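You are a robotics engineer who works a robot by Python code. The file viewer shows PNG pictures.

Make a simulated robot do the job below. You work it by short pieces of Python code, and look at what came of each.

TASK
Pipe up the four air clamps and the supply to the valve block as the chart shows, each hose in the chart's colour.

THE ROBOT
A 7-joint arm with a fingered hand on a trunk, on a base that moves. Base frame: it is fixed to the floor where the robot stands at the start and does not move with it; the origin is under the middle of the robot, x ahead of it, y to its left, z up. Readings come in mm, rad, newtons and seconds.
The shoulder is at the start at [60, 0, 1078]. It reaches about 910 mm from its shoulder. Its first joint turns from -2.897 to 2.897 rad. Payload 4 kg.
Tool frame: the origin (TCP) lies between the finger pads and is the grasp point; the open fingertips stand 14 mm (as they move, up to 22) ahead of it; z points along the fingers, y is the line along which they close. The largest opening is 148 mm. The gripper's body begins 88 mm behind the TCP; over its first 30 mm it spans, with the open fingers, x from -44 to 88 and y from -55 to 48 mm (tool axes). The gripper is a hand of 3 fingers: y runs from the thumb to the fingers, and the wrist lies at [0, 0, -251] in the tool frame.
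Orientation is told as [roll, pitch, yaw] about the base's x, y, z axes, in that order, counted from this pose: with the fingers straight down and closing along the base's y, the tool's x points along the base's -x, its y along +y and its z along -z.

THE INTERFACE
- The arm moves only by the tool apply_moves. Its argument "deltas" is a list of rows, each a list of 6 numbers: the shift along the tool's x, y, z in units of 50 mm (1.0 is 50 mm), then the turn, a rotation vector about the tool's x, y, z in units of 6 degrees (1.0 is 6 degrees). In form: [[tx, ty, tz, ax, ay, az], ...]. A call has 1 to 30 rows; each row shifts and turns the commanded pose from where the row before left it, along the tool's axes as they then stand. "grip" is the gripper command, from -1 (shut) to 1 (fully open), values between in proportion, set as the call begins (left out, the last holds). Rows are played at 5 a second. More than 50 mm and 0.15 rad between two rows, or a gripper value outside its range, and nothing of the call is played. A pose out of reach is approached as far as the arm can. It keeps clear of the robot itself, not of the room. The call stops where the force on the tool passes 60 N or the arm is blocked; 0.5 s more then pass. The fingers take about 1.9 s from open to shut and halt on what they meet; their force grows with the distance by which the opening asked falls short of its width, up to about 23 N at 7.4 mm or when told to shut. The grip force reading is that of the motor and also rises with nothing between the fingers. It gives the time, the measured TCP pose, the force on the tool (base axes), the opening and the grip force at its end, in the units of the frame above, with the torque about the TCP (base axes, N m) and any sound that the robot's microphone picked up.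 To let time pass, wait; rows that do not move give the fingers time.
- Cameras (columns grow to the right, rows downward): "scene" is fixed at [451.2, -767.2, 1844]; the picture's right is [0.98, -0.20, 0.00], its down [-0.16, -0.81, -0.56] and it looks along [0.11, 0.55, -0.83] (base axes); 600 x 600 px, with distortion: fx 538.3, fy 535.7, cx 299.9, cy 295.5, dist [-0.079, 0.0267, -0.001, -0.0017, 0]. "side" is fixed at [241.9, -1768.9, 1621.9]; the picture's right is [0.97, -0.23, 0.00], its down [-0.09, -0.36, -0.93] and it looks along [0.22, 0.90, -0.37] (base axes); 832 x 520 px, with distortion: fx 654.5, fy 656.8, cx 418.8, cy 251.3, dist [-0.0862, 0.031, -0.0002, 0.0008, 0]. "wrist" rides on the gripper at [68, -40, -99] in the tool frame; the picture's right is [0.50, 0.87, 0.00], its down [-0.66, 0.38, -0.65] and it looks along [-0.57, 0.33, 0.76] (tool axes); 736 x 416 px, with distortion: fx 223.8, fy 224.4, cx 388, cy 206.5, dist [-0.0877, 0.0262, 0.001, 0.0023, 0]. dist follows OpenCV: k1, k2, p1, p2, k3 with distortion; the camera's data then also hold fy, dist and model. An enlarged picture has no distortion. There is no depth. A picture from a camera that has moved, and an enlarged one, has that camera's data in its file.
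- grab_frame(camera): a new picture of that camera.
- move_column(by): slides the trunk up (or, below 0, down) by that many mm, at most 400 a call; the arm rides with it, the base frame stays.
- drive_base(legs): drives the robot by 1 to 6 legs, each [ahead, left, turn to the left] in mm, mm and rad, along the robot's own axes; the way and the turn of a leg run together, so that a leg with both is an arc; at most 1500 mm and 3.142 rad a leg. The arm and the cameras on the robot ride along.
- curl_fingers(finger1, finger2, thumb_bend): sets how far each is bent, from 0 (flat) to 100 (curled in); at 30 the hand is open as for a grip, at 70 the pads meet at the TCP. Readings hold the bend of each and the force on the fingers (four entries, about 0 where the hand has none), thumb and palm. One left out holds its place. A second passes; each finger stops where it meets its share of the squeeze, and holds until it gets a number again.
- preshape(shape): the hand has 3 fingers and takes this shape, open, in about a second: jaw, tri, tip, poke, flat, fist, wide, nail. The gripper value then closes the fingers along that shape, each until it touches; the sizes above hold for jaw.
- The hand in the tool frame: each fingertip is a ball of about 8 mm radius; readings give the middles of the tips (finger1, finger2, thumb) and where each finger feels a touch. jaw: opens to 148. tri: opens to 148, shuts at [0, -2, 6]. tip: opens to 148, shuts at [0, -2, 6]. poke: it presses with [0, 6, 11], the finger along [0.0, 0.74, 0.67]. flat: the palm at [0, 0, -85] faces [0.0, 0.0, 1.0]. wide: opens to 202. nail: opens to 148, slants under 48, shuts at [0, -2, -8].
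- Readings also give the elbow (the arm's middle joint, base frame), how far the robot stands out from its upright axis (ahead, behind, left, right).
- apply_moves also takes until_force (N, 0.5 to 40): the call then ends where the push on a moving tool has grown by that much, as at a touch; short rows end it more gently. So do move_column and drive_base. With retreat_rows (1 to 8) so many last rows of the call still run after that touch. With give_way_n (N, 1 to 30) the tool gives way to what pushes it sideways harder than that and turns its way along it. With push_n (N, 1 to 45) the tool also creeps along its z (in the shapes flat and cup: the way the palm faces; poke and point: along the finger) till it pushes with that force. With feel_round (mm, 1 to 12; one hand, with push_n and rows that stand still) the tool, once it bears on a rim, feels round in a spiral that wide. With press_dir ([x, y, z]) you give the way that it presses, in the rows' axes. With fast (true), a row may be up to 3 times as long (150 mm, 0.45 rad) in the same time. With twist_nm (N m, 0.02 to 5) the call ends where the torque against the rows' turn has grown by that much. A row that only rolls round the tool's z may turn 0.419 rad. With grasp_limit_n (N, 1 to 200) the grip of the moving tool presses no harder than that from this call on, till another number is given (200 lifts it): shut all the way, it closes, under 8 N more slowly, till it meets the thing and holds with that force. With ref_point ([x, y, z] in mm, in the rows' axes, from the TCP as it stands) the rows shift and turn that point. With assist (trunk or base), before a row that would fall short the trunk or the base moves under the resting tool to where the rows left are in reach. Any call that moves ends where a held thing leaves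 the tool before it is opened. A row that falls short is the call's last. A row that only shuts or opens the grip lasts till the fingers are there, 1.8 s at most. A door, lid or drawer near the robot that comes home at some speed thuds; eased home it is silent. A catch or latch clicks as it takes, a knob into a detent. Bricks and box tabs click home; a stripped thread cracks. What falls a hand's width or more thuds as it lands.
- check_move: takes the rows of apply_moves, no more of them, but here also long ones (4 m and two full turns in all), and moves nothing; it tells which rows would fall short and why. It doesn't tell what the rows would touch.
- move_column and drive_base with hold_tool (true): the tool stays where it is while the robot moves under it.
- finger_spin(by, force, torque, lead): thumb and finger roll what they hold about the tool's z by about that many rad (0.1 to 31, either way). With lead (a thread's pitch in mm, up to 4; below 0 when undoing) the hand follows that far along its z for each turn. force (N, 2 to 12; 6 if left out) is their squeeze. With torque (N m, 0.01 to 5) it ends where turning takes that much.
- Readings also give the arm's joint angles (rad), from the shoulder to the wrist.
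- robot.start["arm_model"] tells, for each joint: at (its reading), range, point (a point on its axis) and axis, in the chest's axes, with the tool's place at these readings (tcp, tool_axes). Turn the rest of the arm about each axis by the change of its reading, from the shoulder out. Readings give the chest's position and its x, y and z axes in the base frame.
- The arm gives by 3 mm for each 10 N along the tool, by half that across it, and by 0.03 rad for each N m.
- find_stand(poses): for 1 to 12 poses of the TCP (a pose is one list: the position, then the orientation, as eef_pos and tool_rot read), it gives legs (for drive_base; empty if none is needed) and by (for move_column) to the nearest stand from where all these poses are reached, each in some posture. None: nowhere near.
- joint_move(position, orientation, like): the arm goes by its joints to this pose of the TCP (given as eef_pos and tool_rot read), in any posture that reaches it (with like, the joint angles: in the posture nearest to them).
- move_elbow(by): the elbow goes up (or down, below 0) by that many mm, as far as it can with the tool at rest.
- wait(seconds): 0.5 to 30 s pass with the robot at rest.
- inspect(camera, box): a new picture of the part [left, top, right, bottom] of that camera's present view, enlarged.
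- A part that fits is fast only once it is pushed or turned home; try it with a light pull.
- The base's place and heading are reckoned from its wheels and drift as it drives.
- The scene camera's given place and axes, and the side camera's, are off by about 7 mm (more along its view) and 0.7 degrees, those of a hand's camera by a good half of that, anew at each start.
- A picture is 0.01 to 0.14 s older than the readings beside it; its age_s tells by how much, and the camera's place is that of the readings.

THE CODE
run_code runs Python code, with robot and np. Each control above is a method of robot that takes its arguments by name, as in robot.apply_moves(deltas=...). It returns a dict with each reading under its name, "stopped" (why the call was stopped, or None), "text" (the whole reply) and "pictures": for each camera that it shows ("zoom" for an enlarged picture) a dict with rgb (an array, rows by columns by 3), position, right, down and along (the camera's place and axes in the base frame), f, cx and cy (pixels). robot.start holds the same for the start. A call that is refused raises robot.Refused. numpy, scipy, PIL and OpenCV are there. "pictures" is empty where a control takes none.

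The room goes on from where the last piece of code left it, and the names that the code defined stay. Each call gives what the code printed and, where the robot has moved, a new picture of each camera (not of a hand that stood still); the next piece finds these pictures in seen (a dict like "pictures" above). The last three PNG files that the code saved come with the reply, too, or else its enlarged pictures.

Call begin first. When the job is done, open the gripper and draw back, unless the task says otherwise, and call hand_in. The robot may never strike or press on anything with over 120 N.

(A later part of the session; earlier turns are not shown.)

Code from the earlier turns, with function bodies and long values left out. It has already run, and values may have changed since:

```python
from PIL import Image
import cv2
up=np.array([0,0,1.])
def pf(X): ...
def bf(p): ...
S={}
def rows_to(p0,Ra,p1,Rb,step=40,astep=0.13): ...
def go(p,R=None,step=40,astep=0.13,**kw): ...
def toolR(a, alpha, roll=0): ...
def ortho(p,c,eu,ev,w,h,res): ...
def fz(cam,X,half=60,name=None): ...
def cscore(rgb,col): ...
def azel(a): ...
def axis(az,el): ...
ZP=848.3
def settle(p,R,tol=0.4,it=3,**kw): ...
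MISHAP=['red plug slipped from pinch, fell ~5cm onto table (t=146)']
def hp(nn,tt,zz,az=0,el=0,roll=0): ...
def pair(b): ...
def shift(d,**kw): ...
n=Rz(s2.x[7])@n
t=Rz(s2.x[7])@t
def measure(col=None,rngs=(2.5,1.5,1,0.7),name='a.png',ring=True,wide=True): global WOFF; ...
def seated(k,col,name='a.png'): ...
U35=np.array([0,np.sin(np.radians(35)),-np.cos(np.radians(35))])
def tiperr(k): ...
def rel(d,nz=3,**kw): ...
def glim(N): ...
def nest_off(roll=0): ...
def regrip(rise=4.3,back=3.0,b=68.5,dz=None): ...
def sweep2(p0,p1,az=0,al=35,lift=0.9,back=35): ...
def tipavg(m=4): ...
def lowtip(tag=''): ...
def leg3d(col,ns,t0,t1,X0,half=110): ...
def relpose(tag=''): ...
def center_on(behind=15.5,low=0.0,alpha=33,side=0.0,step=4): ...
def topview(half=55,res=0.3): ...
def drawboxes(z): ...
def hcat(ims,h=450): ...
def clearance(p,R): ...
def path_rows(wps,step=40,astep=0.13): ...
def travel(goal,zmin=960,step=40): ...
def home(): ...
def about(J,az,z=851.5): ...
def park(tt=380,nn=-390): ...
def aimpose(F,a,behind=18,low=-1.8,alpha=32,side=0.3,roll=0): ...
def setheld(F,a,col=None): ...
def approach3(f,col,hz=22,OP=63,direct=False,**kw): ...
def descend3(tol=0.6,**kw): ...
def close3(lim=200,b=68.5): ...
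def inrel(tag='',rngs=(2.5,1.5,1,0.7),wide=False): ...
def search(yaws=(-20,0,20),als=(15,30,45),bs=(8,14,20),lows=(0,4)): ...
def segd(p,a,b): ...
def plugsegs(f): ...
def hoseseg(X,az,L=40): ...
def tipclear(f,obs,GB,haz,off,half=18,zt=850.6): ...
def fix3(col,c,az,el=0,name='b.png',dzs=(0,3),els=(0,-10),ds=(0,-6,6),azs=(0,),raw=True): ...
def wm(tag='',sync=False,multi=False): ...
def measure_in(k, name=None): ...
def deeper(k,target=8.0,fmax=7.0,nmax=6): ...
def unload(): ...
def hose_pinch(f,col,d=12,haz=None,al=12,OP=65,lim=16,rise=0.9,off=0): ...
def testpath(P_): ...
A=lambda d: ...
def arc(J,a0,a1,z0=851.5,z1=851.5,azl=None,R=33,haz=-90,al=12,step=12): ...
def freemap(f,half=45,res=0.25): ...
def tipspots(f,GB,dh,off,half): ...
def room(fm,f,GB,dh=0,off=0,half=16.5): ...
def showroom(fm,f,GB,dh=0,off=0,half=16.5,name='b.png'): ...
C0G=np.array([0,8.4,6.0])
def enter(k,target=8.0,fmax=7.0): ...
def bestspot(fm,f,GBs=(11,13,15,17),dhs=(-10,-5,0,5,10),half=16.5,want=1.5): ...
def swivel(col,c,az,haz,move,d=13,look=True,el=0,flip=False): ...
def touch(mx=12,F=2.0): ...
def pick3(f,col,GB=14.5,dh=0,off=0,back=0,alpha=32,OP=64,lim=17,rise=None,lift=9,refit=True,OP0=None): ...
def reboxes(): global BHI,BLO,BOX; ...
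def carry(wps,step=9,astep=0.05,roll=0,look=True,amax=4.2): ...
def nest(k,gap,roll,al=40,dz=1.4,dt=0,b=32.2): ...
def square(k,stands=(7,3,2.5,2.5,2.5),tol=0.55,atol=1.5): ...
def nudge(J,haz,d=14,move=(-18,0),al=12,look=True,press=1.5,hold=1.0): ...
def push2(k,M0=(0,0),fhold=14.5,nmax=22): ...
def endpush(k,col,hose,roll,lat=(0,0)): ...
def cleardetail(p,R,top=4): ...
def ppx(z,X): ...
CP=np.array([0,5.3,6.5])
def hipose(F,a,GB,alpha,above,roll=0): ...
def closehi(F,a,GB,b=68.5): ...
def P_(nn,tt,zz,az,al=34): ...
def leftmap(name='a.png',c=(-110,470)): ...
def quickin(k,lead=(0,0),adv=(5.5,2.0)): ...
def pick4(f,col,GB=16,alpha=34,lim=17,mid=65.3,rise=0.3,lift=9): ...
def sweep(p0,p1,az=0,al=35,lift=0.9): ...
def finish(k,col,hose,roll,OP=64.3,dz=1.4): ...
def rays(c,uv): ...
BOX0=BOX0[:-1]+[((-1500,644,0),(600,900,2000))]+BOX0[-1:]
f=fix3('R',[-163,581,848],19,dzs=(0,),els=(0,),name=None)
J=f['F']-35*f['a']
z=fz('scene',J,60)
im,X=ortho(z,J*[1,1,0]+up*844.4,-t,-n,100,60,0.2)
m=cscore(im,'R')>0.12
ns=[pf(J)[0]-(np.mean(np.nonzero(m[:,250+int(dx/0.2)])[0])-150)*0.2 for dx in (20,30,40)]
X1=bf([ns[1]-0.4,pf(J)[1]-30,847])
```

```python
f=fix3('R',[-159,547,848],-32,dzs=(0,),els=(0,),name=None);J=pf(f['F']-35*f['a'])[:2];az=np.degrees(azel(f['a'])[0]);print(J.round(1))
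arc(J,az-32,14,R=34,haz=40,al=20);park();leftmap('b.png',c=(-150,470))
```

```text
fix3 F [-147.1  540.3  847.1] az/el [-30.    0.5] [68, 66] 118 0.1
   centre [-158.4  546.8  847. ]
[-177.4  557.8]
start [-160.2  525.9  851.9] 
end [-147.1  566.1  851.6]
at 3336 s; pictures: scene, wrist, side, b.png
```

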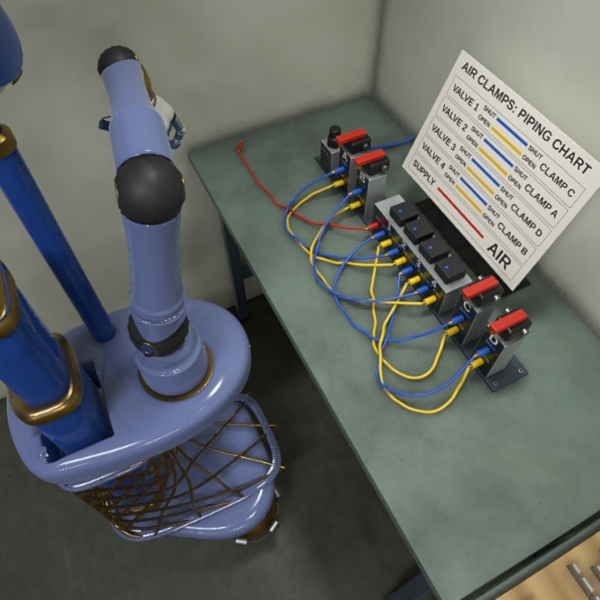

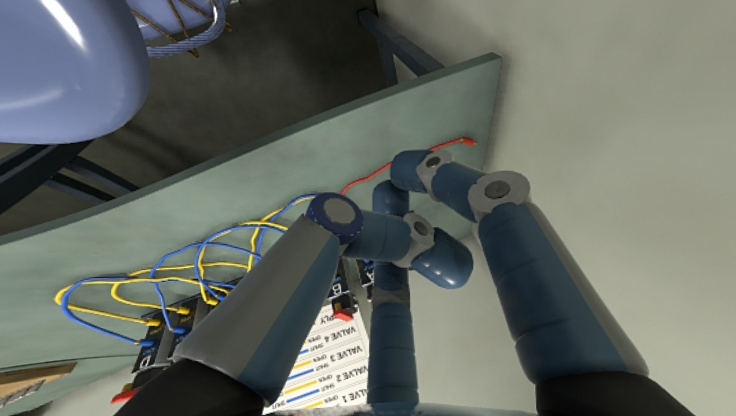

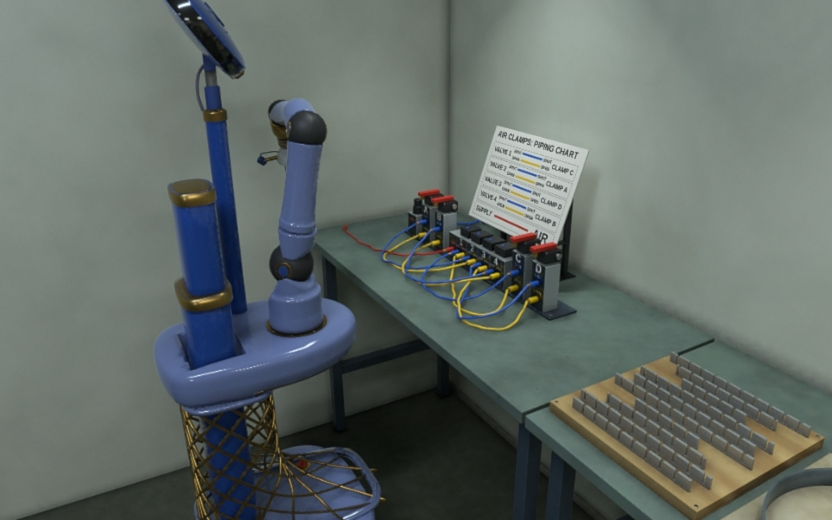

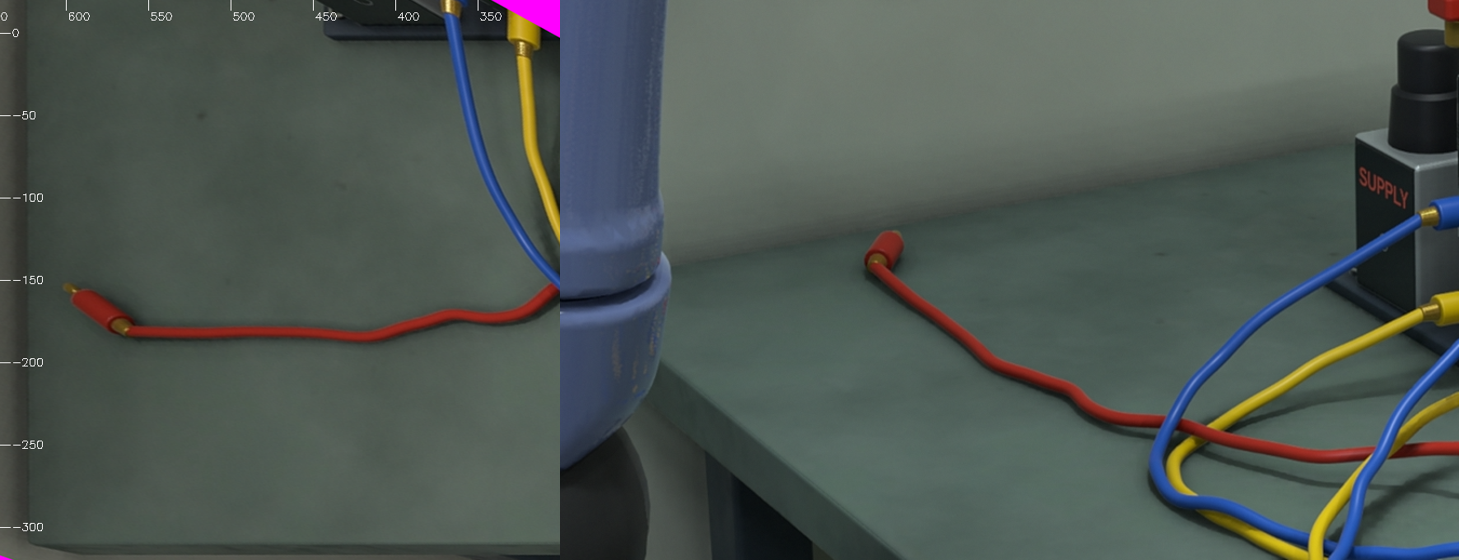

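```python
f=fix3('R',[-170,578,848],52,dzs=(0,),els=(0,),name=None)
pick3(f,'R',alpha=34,rise=0.9,GB=16.5,dh=0,off=0);print(np.round(clearance(S['p'],S['R']),1))
carry([(-125,565,862,32)],amax=3.4);f=measure(name='a.png')
```

```text
fix3 F [-162.5  584.9  847. ] az/el [54.   0.2] [60, 42] 87 0.15
   centre [-170.2  574.4  846.9]
   above inl 111 [57, 42, 24] behind 17.8 side -1.9 low 22.4 yaw -0.2 alpha 34.3
   refit d [-0.1 -1.9  0.6] [-0.3  0.2]
touch [[-184.4, 581.9, 850.3], [-157.6, 559.9, 850.4]] [-0.1  0.7  2. ] stopped in row 10: t
rise 0.9 bend [67.0, 67.0] ff [7.9, 7.2] gap 24.5 F [-0.   0.7  2. ]
held behind 15.6 above 2.6 yaw -1.6 alpha 34.8 inl 32 c [0. 6. 6.] gap 23.7 ff [6.4, 6.6] F [ 0.4  0.1 -0.5]
[57.6 49.3]
[-125, 565, 862, 32] behind 15.5 above 2.6 yaw -3.9 alpha 36.0 inl 31 c [0. 6. 6.] gap 23.7 ff [6.4, 6.5] F [-0.4  0.  -0.5]
held F [-123.4  565.6  859.4] az/el [30.8 -0.1] [32, 24, 35] 78 0.12
   tip [-111.3  572.8  859.4] yaw/alpha [-2.8 35.1] pinch behind 16.7 side 0.2 above 3.0 woff [0. 0. 0.]
at 3352 s; pictures: scene, wrist, side, a.png
```

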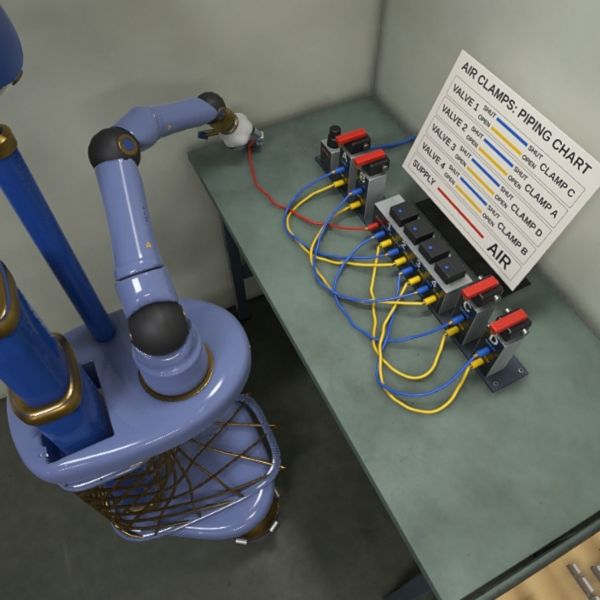

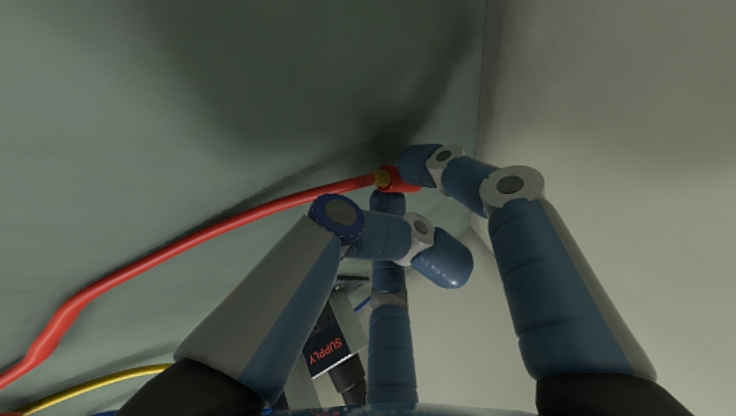

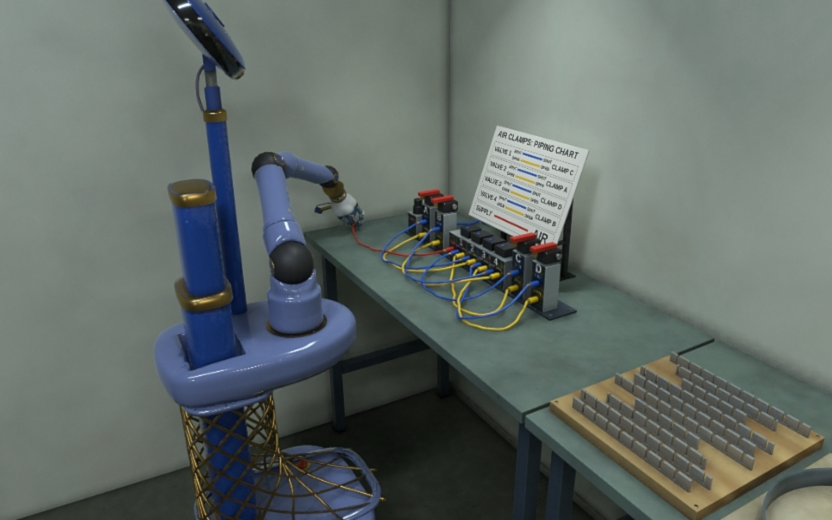

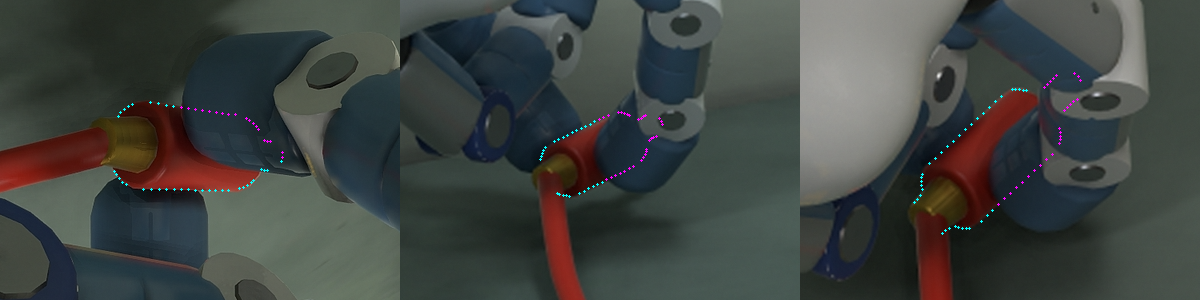

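```python
carry([(-70,525,875,14),(-35,470,888,0),(-26,420,892,0),(-26,368,890,0),(-24,385.7,879.3,0)],amax=3.7,step=10)
f=measure(name='b.png');print(tiperr('SUP').round(1));leftmap(c=(-130,400))
```

```text
[-70, 525, 875, 14] behind 15.1 above 2.4 yaw -2.7 alpha 35.8 inl 32 c [0. 6. 6.] gap 23.7 ff [6.4, 6.4] F [-0.6  0.2 -0.8]
[-35, 470, 888, 0] behind 15.2 above 2.6 yaw -4.3 alpha 35.7 inl 30 c [0. 6. 6.] gap 23.7 ff [6.3, 6.3] F [0.5 0.7 0.8]
[-26, 420, 892, 0] behind 14.5 above 2.0 yaw -3.1 alpha 35.2 inl 31 c [0. 6. 6.] gap 23.7 ff [6.3, 6.2] F [0.6 0.7 0.6]
[-26, 368, 890, 0] behind 14.7 above 2.3 yaw -4.1 alpha 35.6 inl 28 c [0. 6. 6.] gap 23.7 ff [6.2, 6.3] F [0.2 0.1 0.5]
[-24, 386, 879, 0] behind 15.0 above 2.4 yaw -3.1 alpha 34.8 inl 29 c [0. 6. 6.] gap 23.7 ff [6.1, 6.2] F [-1.   0.7 -0.1]
held F [-23.3 385.4 877.7] az/el [0.3 0.2] [30, 26, 30] 74 0.07
   tip [ -9.3 385.5 877.7] yaw/alpha [-4.  35.2] pinch behind 15.8 side 0.4 above 2.8 woff [0. 0. 0.]
[-9.3 -0.2 -0.9]
at 3361 s; pictures: scene, wrist, side, b.png, a.png
```

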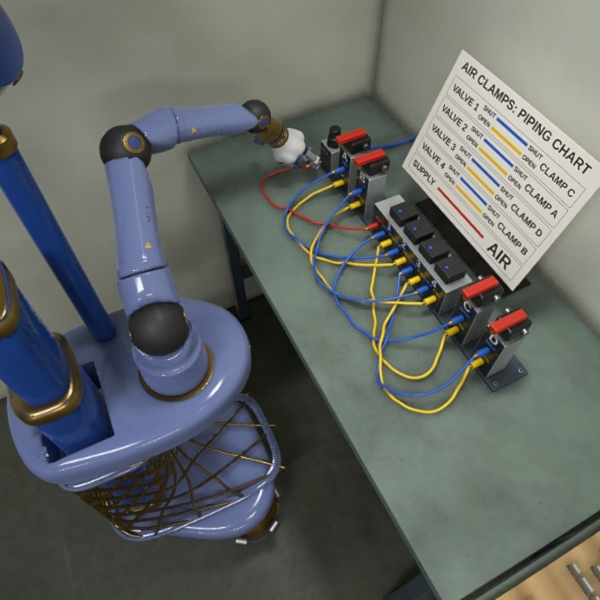

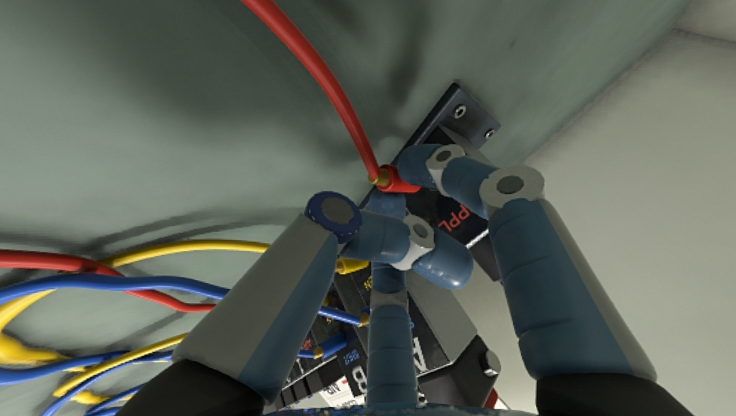

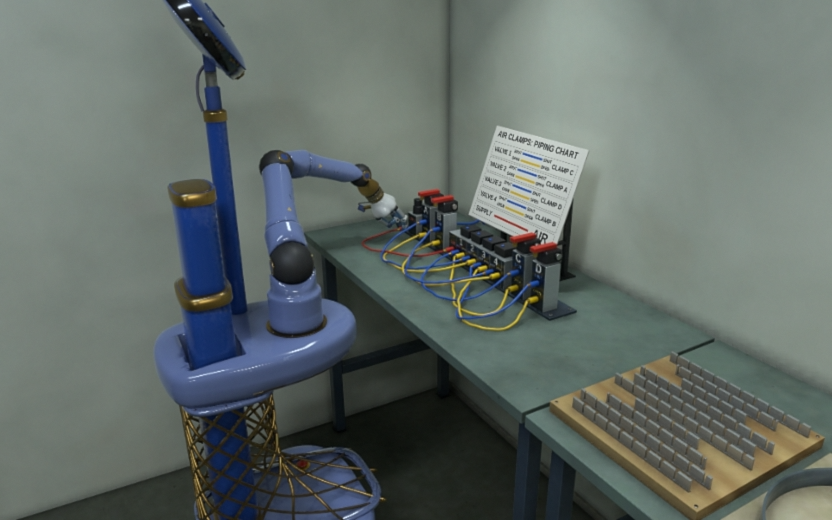

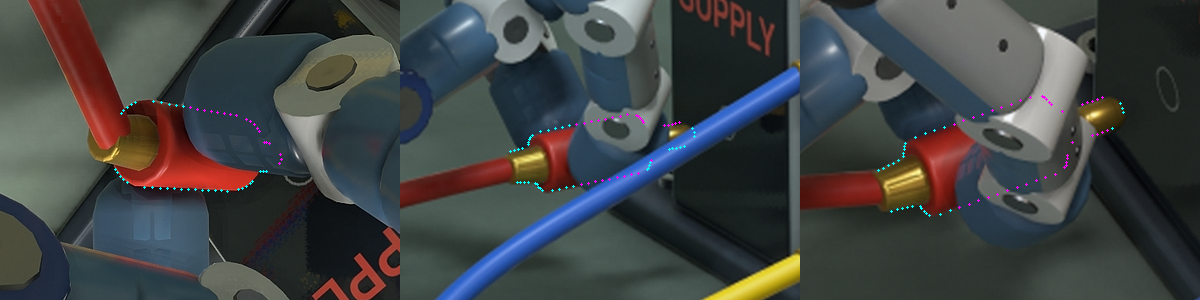

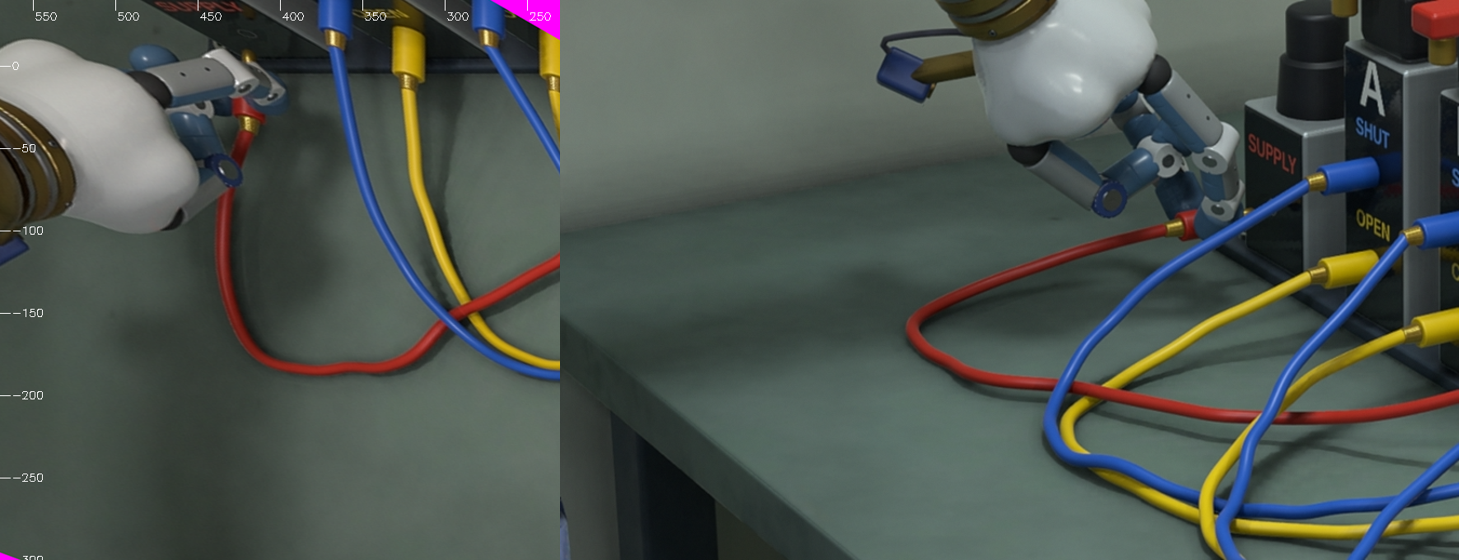

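```python
dep=enter('SUP',target=7.6)
```

```text
held F [-23.3 385.2 877.7] az/el [-0.2  0.1] [29, 27, 31] 77 0.06
   tip [ -9.3 385.2 877.7] yaw/alpha [-4.5 35.2] pinch behind 15.8 side 0.5 above 2.8 woff [0. 0. 0.]
   err [-9.3 -0.5 -0.8]
held F [-16.9 387.6 879.5] az/el [0.6 0.2] [31, 28, 30] 78 0.08
   tip [ -2.9 387.8 879.6] yaw/alpha [-3.7 35.2] pinch behind 15.3 side -0.7 above 3.9 woff [0. 0. 0.]
   err [-2.9  2.1  1. ]
held F [-16.4 386.1 878.4] az/el [0.3 0.2] [32, 26, 31] 74 0.09
   tip [ -2.4 386.2 878.4] yaw/alpha [-4.  35.2] pinch behind 15.9 side 0.0 above 4.6 woff [0. 0. 0.]
   err [-2.4  0.5 -0.2]
   depth 3.5 az -0.1 el 0.3 inl 0 F [ 0.5 -0.6  0.2] ff [0.1, 0.1] tips [[-27.0, 10.0, 3.0], [-24.0, -10.0, 3.0]]
at 3365 s; pictures: scene, wrist, side, 5832_zoom.png, 5833_zoom.png, 5834_zoom.png
```

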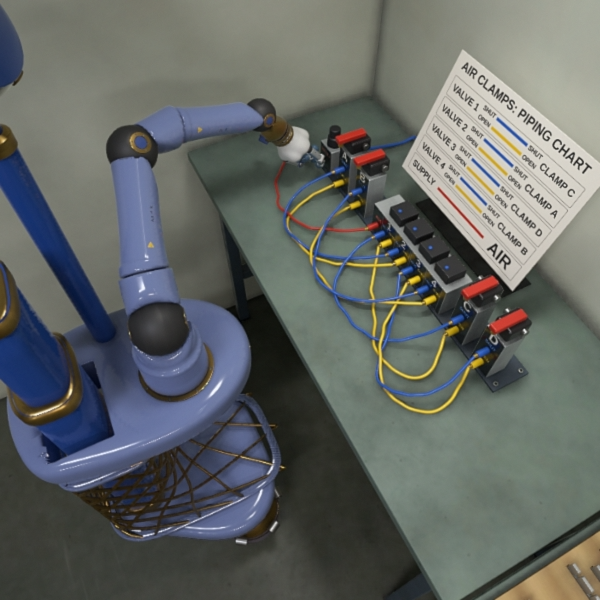

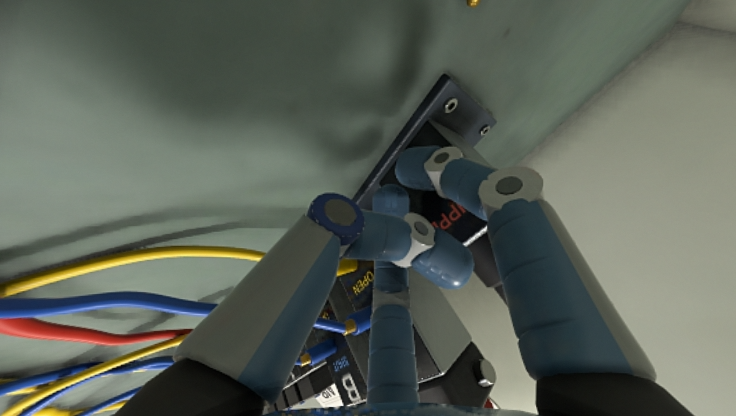

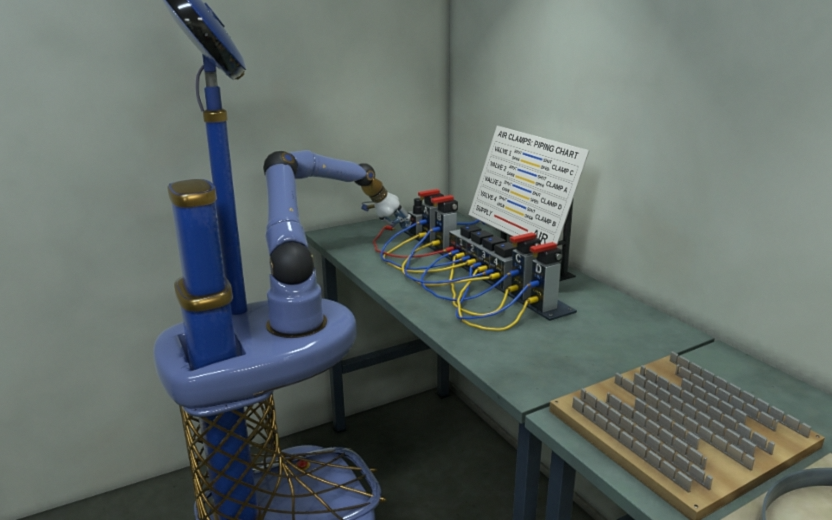

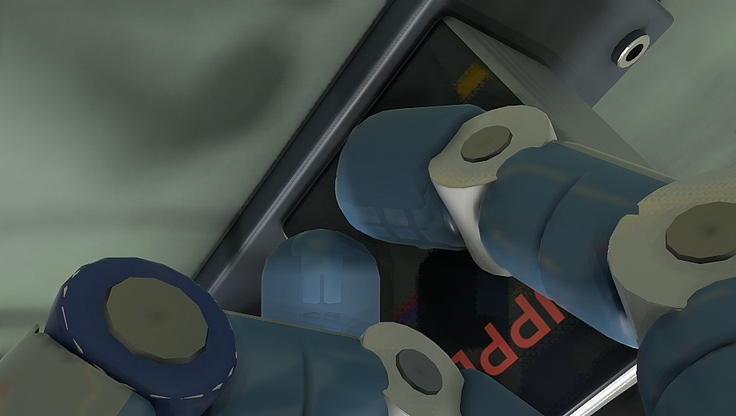

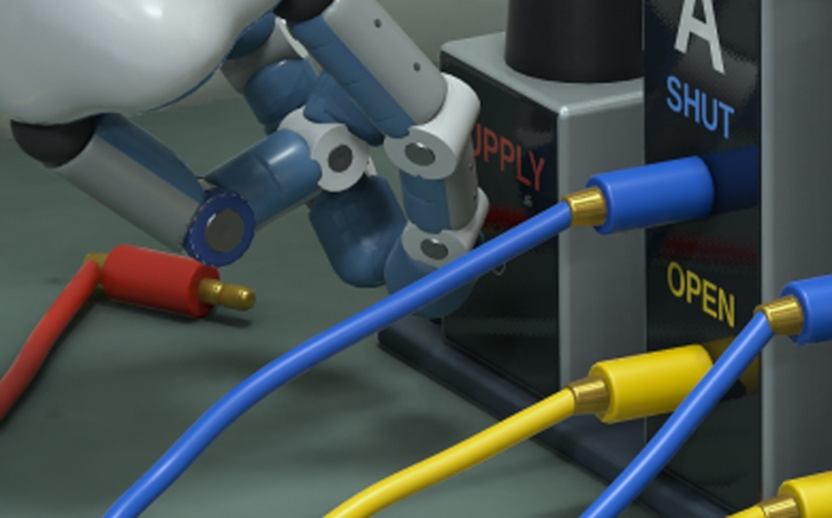

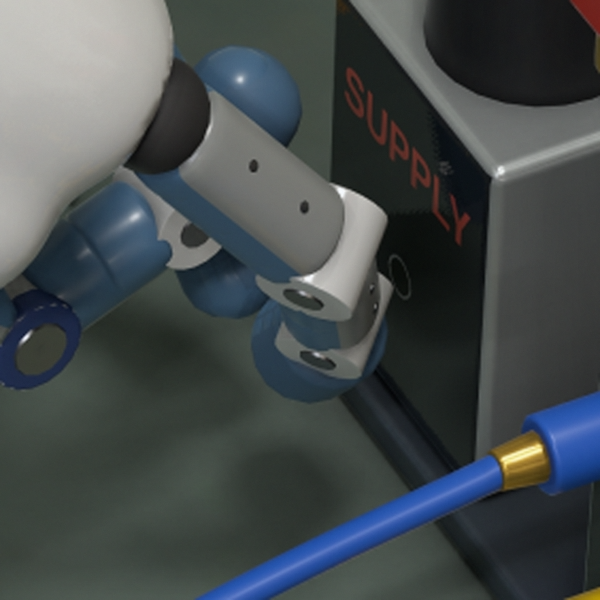

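```python
MISHAP.append('red plug slipped from the pinch at the mouth of SUPPLY and fell ~3 cm onto the table')
S['holding']=False;rel(-n*40+up*25,step=15,nz=0);pair(63);glim(200);park();leftmap(c=(-110,450))
z=fz('scene',bf([5,435,846]),50);z2=fz('side',bf([5,435,846]),40);ims=[]
for zz in (z,z2):
    for h in (846.4,849.4):
        im,X=ortho(zz,bf([5,435,h]),-t,-n,60,60,0.2);im=np.clip(im*1.8,0,255).astype(np.uint8).copy()
        for d in range(-30,31,10): cv2.line(im,(150+d*5,0),(150+d*5,299),(90,90,0),1);cv2.line(im,(0,150+d*5),(299,150+d*5),(90,90,0),1)
        ims.append(im)
Image.fromarray(np.hstack(ims)).save('b.png')
```

```text
at 3372 s; pictures: scene, wrist, side, a.png, b.png
```

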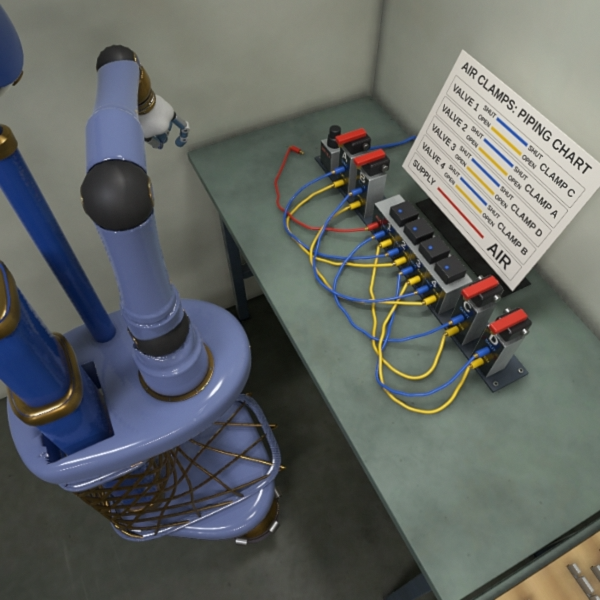

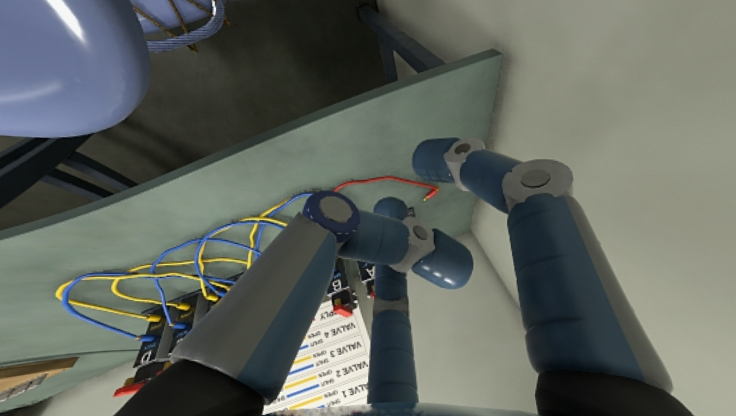

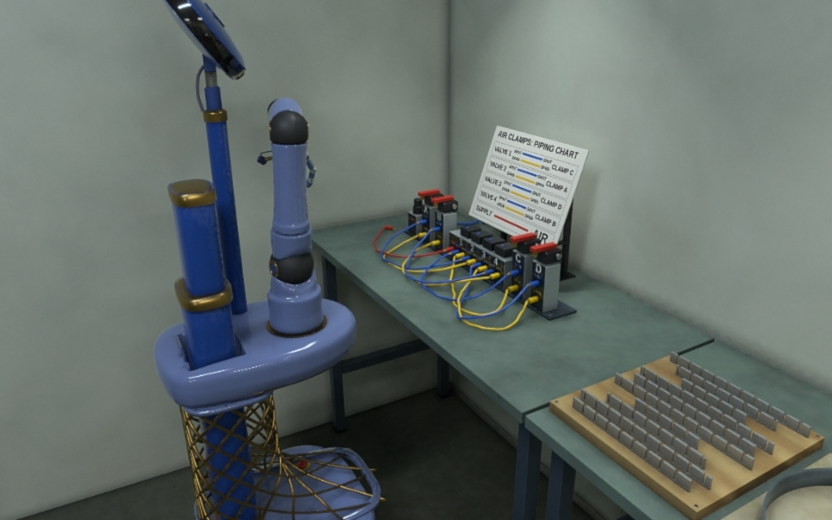

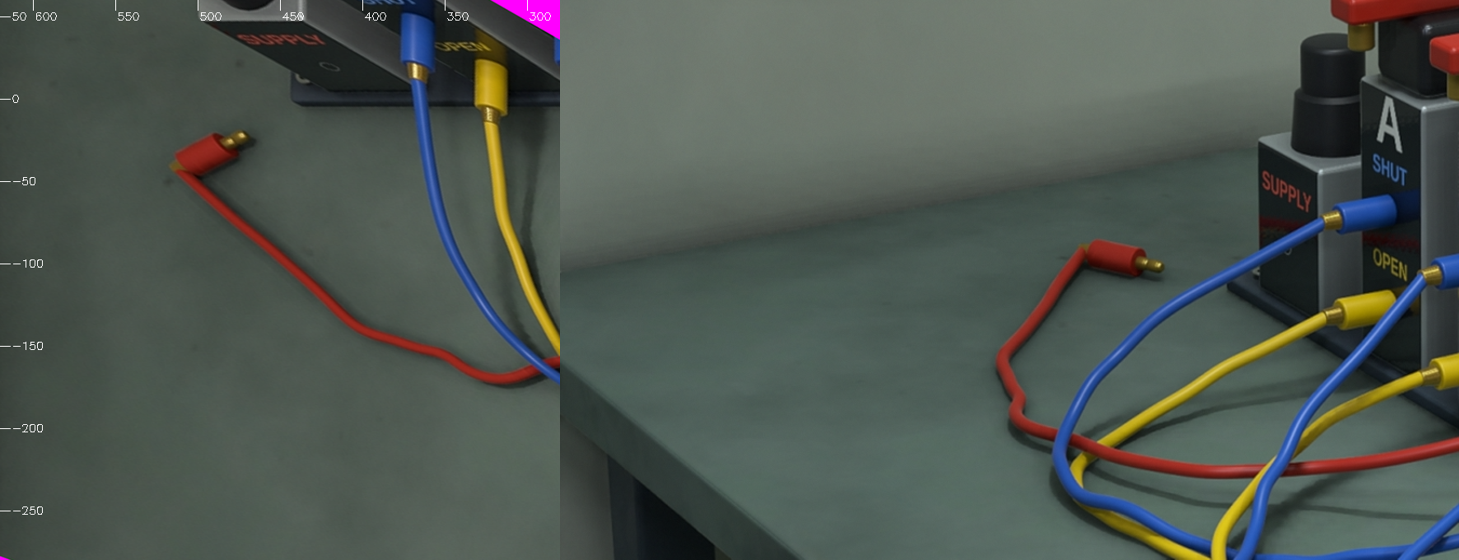

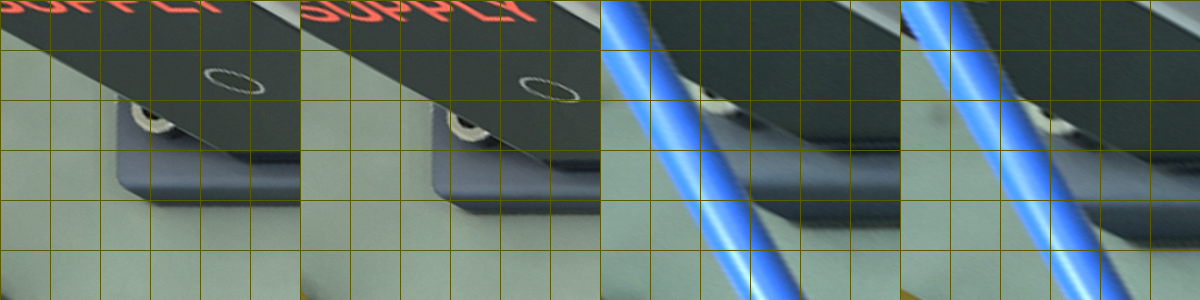

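```python
f=fix3('R',[-35,492,848],-60,dzs=(0,),els=(0,),name=None);J=pf(f['F']-35*f['a'])[:2];az=np.degrees(azel(f['a'])[0]);print(J.round(1))
arc(J,az-34,-27,R=34,haz=25,al=30);park();leftmap('b.png',c=(-110,450))
```

```text
fix3 F [-29.1 479.7 847.6] az/el [-62.9   0.4] [63, 63] 114 0.09
   centre [-35.  491.3 847.5]
[-45.1 510.9]
start [-50.4 476.8 852.4] 
end [-14.8 495.9 850.9]
at 3383 s; pictures: scene, wrist, side, b.png
```

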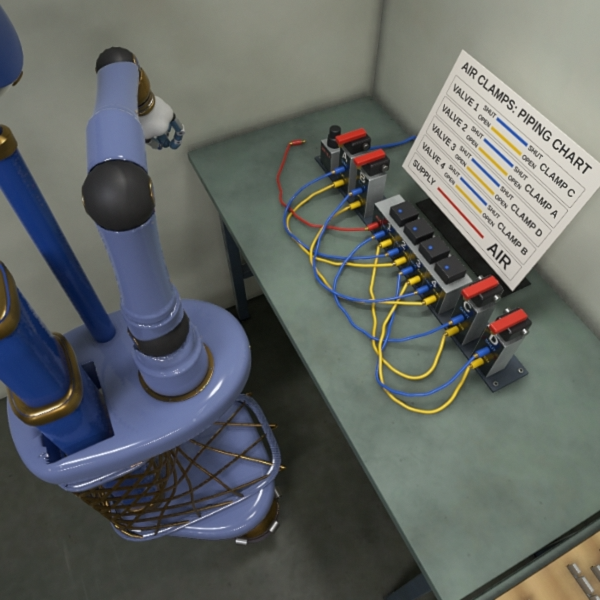

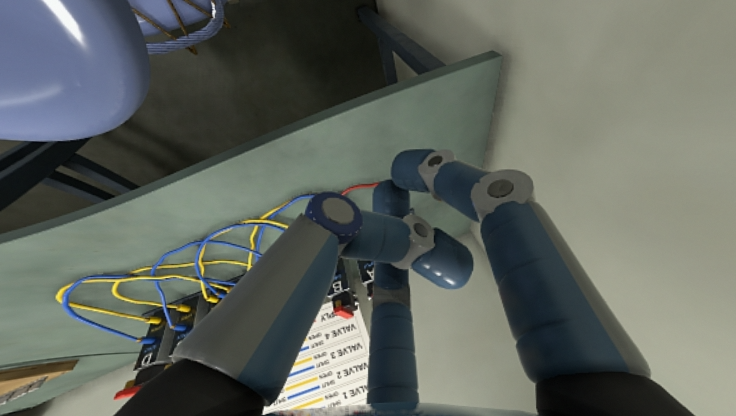

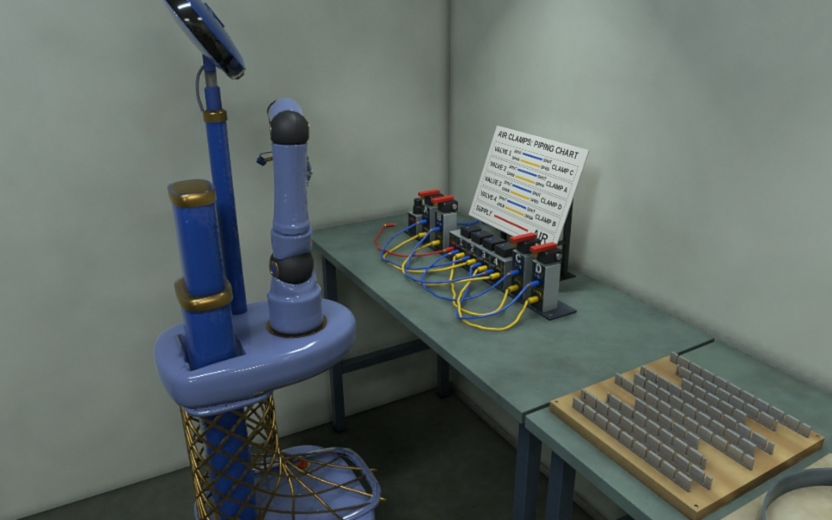

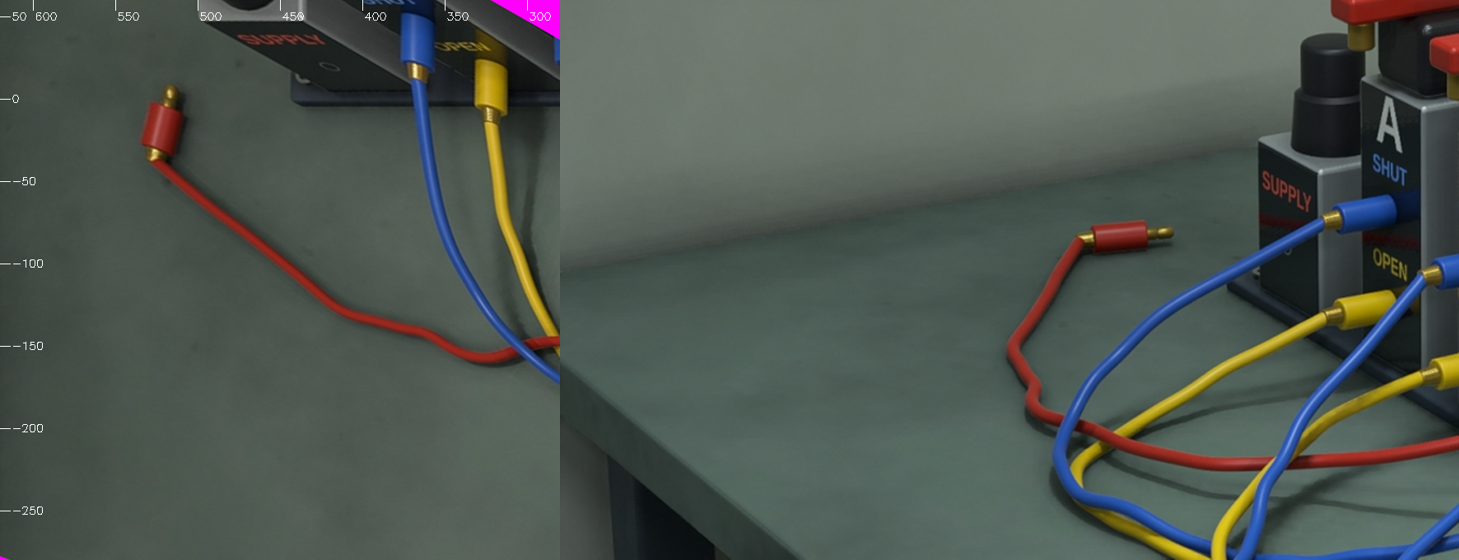

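```python
import inspect as _i
leftmap('a.png',c=(-90,460))
f=fix3('R',[-19,520,848],-14,dzs=(0,),els=(0,),name='b.png')
```

```text
fix3 F [ -7.2 515.2 847.5] az/el [-13.8   0.2] [71, 71] 126 0.09
   centre [-19.8 518.3 847.5]
at 3383 s; pictures: a.png, b.png
```

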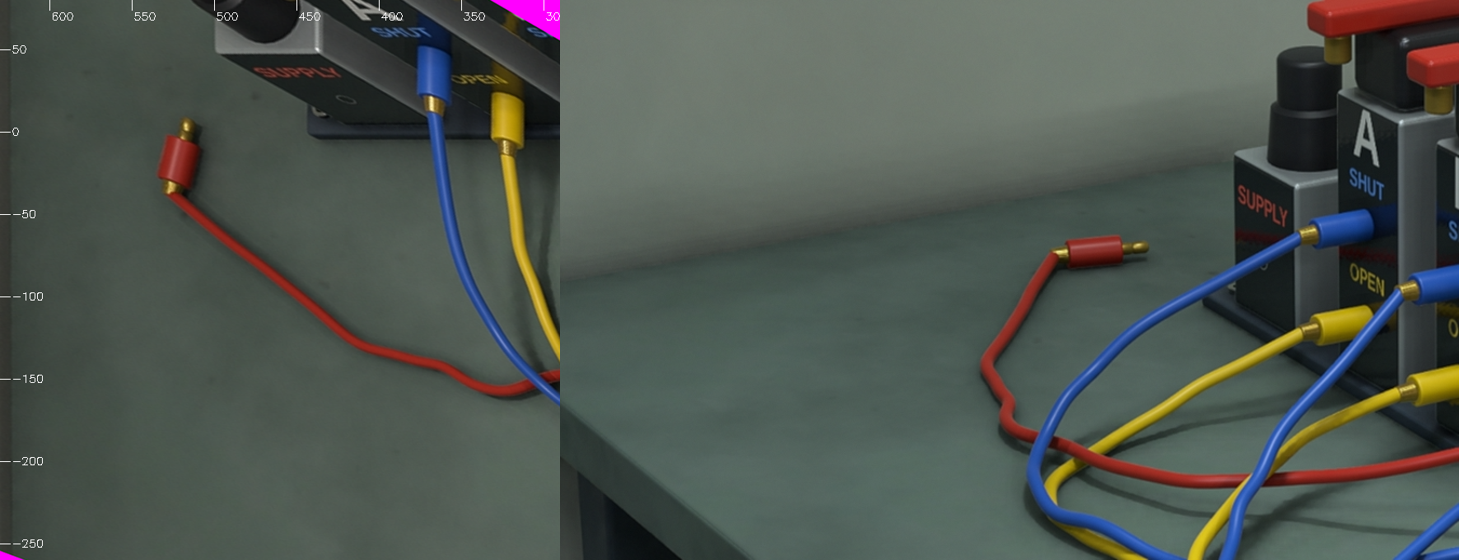

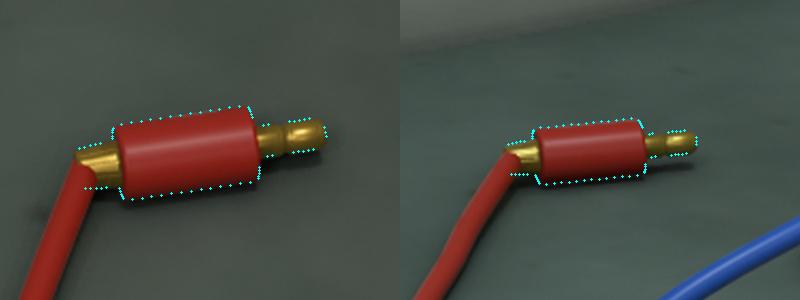

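```python
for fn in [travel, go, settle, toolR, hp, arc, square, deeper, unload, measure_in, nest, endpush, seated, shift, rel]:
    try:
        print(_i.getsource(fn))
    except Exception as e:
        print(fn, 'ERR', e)
print(CP, C0G, ZP, U35)
fR=f
def pickpose(F,a,alpha=34,GB=16.5,dh=0):
    az,el=azel(a);lean=np.clip(alpha+np.degrees(el),5,44);ah=axis(az+np.radians(dh),0);G=toolR(ah,lean);c=F-GB*a
    c=c*[1,1,0]+up*max(c[2],850.8);return c-G@C0G,G
p,G=pickpose(f['F'],f['a'])
print(robot.check_move(deltas=path_rows([(p+up*60,G),(p,G)],step=150,astep=0.4))['text'])
```

```text
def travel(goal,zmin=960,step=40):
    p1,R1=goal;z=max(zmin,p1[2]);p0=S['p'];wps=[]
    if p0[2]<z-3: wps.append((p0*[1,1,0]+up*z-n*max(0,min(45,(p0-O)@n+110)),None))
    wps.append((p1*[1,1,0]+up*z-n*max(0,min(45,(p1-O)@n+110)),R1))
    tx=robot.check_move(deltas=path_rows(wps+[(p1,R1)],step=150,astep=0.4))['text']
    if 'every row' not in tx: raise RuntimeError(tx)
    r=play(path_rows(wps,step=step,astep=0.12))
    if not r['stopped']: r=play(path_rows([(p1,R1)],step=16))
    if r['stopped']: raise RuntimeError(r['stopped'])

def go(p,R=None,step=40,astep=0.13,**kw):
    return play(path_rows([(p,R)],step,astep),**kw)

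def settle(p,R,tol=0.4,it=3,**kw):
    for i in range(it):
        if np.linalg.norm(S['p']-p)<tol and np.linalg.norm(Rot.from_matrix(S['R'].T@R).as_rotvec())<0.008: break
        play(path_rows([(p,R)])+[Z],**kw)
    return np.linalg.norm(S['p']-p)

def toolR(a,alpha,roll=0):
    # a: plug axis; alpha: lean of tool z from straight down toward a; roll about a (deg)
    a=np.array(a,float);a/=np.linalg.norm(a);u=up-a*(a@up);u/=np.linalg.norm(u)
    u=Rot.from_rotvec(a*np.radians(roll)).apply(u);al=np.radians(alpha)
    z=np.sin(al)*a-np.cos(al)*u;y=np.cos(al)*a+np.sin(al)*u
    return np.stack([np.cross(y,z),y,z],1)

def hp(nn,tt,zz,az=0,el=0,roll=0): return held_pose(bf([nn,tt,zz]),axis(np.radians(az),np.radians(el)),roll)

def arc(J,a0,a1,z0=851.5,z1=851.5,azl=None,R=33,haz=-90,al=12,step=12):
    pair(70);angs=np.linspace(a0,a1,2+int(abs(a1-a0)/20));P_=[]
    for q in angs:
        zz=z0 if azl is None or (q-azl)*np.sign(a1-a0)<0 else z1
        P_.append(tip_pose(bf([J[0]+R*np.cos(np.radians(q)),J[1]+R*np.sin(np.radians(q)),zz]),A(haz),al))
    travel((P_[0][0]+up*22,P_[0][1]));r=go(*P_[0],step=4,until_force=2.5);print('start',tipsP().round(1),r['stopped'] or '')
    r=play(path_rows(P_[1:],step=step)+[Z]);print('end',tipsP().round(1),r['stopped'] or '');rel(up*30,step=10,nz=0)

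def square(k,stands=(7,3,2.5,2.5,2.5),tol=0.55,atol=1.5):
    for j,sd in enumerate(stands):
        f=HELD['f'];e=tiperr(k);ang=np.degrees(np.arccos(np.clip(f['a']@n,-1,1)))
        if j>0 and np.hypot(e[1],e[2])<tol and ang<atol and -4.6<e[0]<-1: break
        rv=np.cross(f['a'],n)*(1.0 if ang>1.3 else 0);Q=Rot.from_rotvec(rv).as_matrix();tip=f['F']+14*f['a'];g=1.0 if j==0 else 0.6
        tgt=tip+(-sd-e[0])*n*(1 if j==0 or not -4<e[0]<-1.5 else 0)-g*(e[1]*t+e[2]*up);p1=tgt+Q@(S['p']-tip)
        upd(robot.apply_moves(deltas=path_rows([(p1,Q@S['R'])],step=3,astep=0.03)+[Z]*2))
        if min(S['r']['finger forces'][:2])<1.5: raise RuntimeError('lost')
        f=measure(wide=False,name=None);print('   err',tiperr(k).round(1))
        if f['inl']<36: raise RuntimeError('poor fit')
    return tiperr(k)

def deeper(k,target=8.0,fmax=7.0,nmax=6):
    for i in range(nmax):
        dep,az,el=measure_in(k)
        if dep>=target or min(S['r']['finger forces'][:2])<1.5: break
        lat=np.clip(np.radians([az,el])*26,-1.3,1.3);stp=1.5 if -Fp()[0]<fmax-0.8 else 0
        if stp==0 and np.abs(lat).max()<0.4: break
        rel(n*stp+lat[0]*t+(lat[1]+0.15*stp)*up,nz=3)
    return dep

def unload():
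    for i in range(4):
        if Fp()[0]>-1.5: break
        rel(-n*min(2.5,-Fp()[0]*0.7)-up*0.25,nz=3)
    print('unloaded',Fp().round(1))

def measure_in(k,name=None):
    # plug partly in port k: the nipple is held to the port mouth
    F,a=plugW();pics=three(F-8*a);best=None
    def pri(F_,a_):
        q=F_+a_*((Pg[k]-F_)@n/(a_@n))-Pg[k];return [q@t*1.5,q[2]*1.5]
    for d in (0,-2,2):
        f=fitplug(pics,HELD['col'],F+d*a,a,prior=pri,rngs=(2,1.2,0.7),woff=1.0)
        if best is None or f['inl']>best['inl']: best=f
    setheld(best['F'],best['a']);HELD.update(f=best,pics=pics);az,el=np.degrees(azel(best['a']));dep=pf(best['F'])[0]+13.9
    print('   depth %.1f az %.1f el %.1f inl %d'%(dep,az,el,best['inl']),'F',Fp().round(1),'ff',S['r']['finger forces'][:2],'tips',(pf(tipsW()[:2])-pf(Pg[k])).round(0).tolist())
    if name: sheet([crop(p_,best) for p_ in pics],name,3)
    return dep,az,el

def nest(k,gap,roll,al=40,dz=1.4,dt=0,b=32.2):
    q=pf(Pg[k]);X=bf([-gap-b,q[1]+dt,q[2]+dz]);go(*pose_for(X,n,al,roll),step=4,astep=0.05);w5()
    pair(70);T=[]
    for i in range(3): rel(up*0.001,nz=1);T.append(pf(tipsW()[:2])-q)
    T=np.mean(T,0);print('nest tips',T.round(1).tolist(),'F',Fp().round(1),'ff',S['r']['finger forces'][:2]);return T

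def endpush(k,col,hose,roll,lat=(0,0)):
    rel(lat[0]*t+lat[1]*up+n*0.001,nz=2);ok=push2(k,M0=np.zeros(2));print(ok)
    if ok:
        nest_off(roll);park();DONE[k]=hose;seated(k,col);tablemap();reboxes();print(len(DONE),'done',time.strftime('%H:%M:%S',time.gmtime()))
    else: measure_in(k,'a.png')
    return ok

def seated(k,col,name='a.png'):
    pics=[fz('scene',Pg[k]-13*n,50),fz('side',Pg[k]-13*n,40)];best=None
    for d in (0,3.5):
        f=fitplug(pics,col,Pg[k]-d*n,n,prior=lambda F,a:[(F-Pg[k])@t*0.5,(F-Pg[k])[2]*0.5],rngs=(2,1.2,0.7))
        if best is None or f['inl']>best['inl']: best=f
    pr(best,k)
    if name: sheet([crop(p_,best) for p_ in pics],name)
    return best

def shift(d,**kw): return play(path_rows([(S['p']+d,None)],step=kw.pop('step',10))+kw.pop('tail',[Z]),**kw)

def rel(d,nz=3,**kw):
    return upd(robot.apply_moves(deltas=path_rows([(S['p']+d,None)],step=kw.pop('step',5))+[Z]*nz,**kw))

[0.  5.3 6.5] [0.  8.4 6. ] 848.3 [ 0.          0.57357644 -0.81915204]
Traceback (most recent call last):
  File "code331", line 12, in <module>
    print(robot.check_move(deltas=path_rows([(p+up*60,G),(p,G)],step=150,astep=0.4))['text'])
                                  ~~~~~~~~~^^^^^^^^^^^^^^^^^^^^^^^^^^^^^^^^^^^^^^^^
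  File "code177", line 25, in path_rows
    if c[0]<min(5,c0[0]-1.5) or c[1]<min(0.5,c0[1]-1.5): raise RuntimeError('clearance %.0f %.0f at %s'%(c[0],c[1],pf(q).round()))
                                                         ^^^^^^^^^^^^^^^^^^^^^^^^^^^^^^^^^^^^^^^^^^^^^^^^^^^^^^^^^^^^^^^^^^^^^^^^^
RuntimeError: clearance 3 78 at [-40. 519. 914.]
at 3383 s; pictures: none, as the robot has not moved
```

```python
for al in (34,28,22):
  for dh in (0,5,10,14):
    p,G=pickpose(f['F'],f['a'],al,16.5,dh)
    print(al,dh,np.round(clearance(p,G),0),np.round(clearance(p+up*22,G),0),np.round(clearance(p+up*100-n*45,G),0), robot.check_move(deltas=rows_to(S['p'],S['R'],p,G,150,0.4))['text'][:60])
```

```text
34 0 [-1. 76.] [-1. 76.] [-1. 76.] would fall short: row 4 (row 4: the arm is stretched; short 
34 5 [ 7. 75.] [ 7. 75.] [ 7. 76.] every row is in reach
fingertips at the last pose, as now be
34 10 [16. 72.] [16. 72.] [16. 77.] every row is in reach
fingertips at the last pose, as now be
34 14 [24. 70.] [24. 70.] [24. 78.] every row is in reach
fingertips at the last pose, as now be
28 0 [ 1. 75.] [ 1. 75.] [ 1. 77.] would fall short: row 4 (row 4: the arm is stretched; short 
28 5 [ 8. 72.] [ 8. 72.] [ 8. 77.] would fall short: row 4 (row 4: the arm is stretched; short 
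28 10 [17. 70.] [17. 70.] [17. 77.] every row is in reach
fingertips at the last pose, as now be
28 14 [24. 68.] [24. 68.] [24. 78.] every row is in reach
fingertips at the last pose, as now be
22 0 [ 3. 72.] [ 3. 72.] [ 3. 78.] would fall short: row 4 (row 4: the arm is stretched; short 
22 5 [10. 70.] [10. 70.] [10. 78.] would fall short: row 4 (row 4: the arm is stretched; short 
22 10 [17. 68.] [17. 68.] [17. 78.] would fall short: row 4 (row 4: the arm is stretched; short 
22 14 [24. 66.] [24. 66.] [24. 78.] would fall short: row 4 (row 4: the arm is stretched; short
at 3383 s; pictures: scene, wrist, side
```

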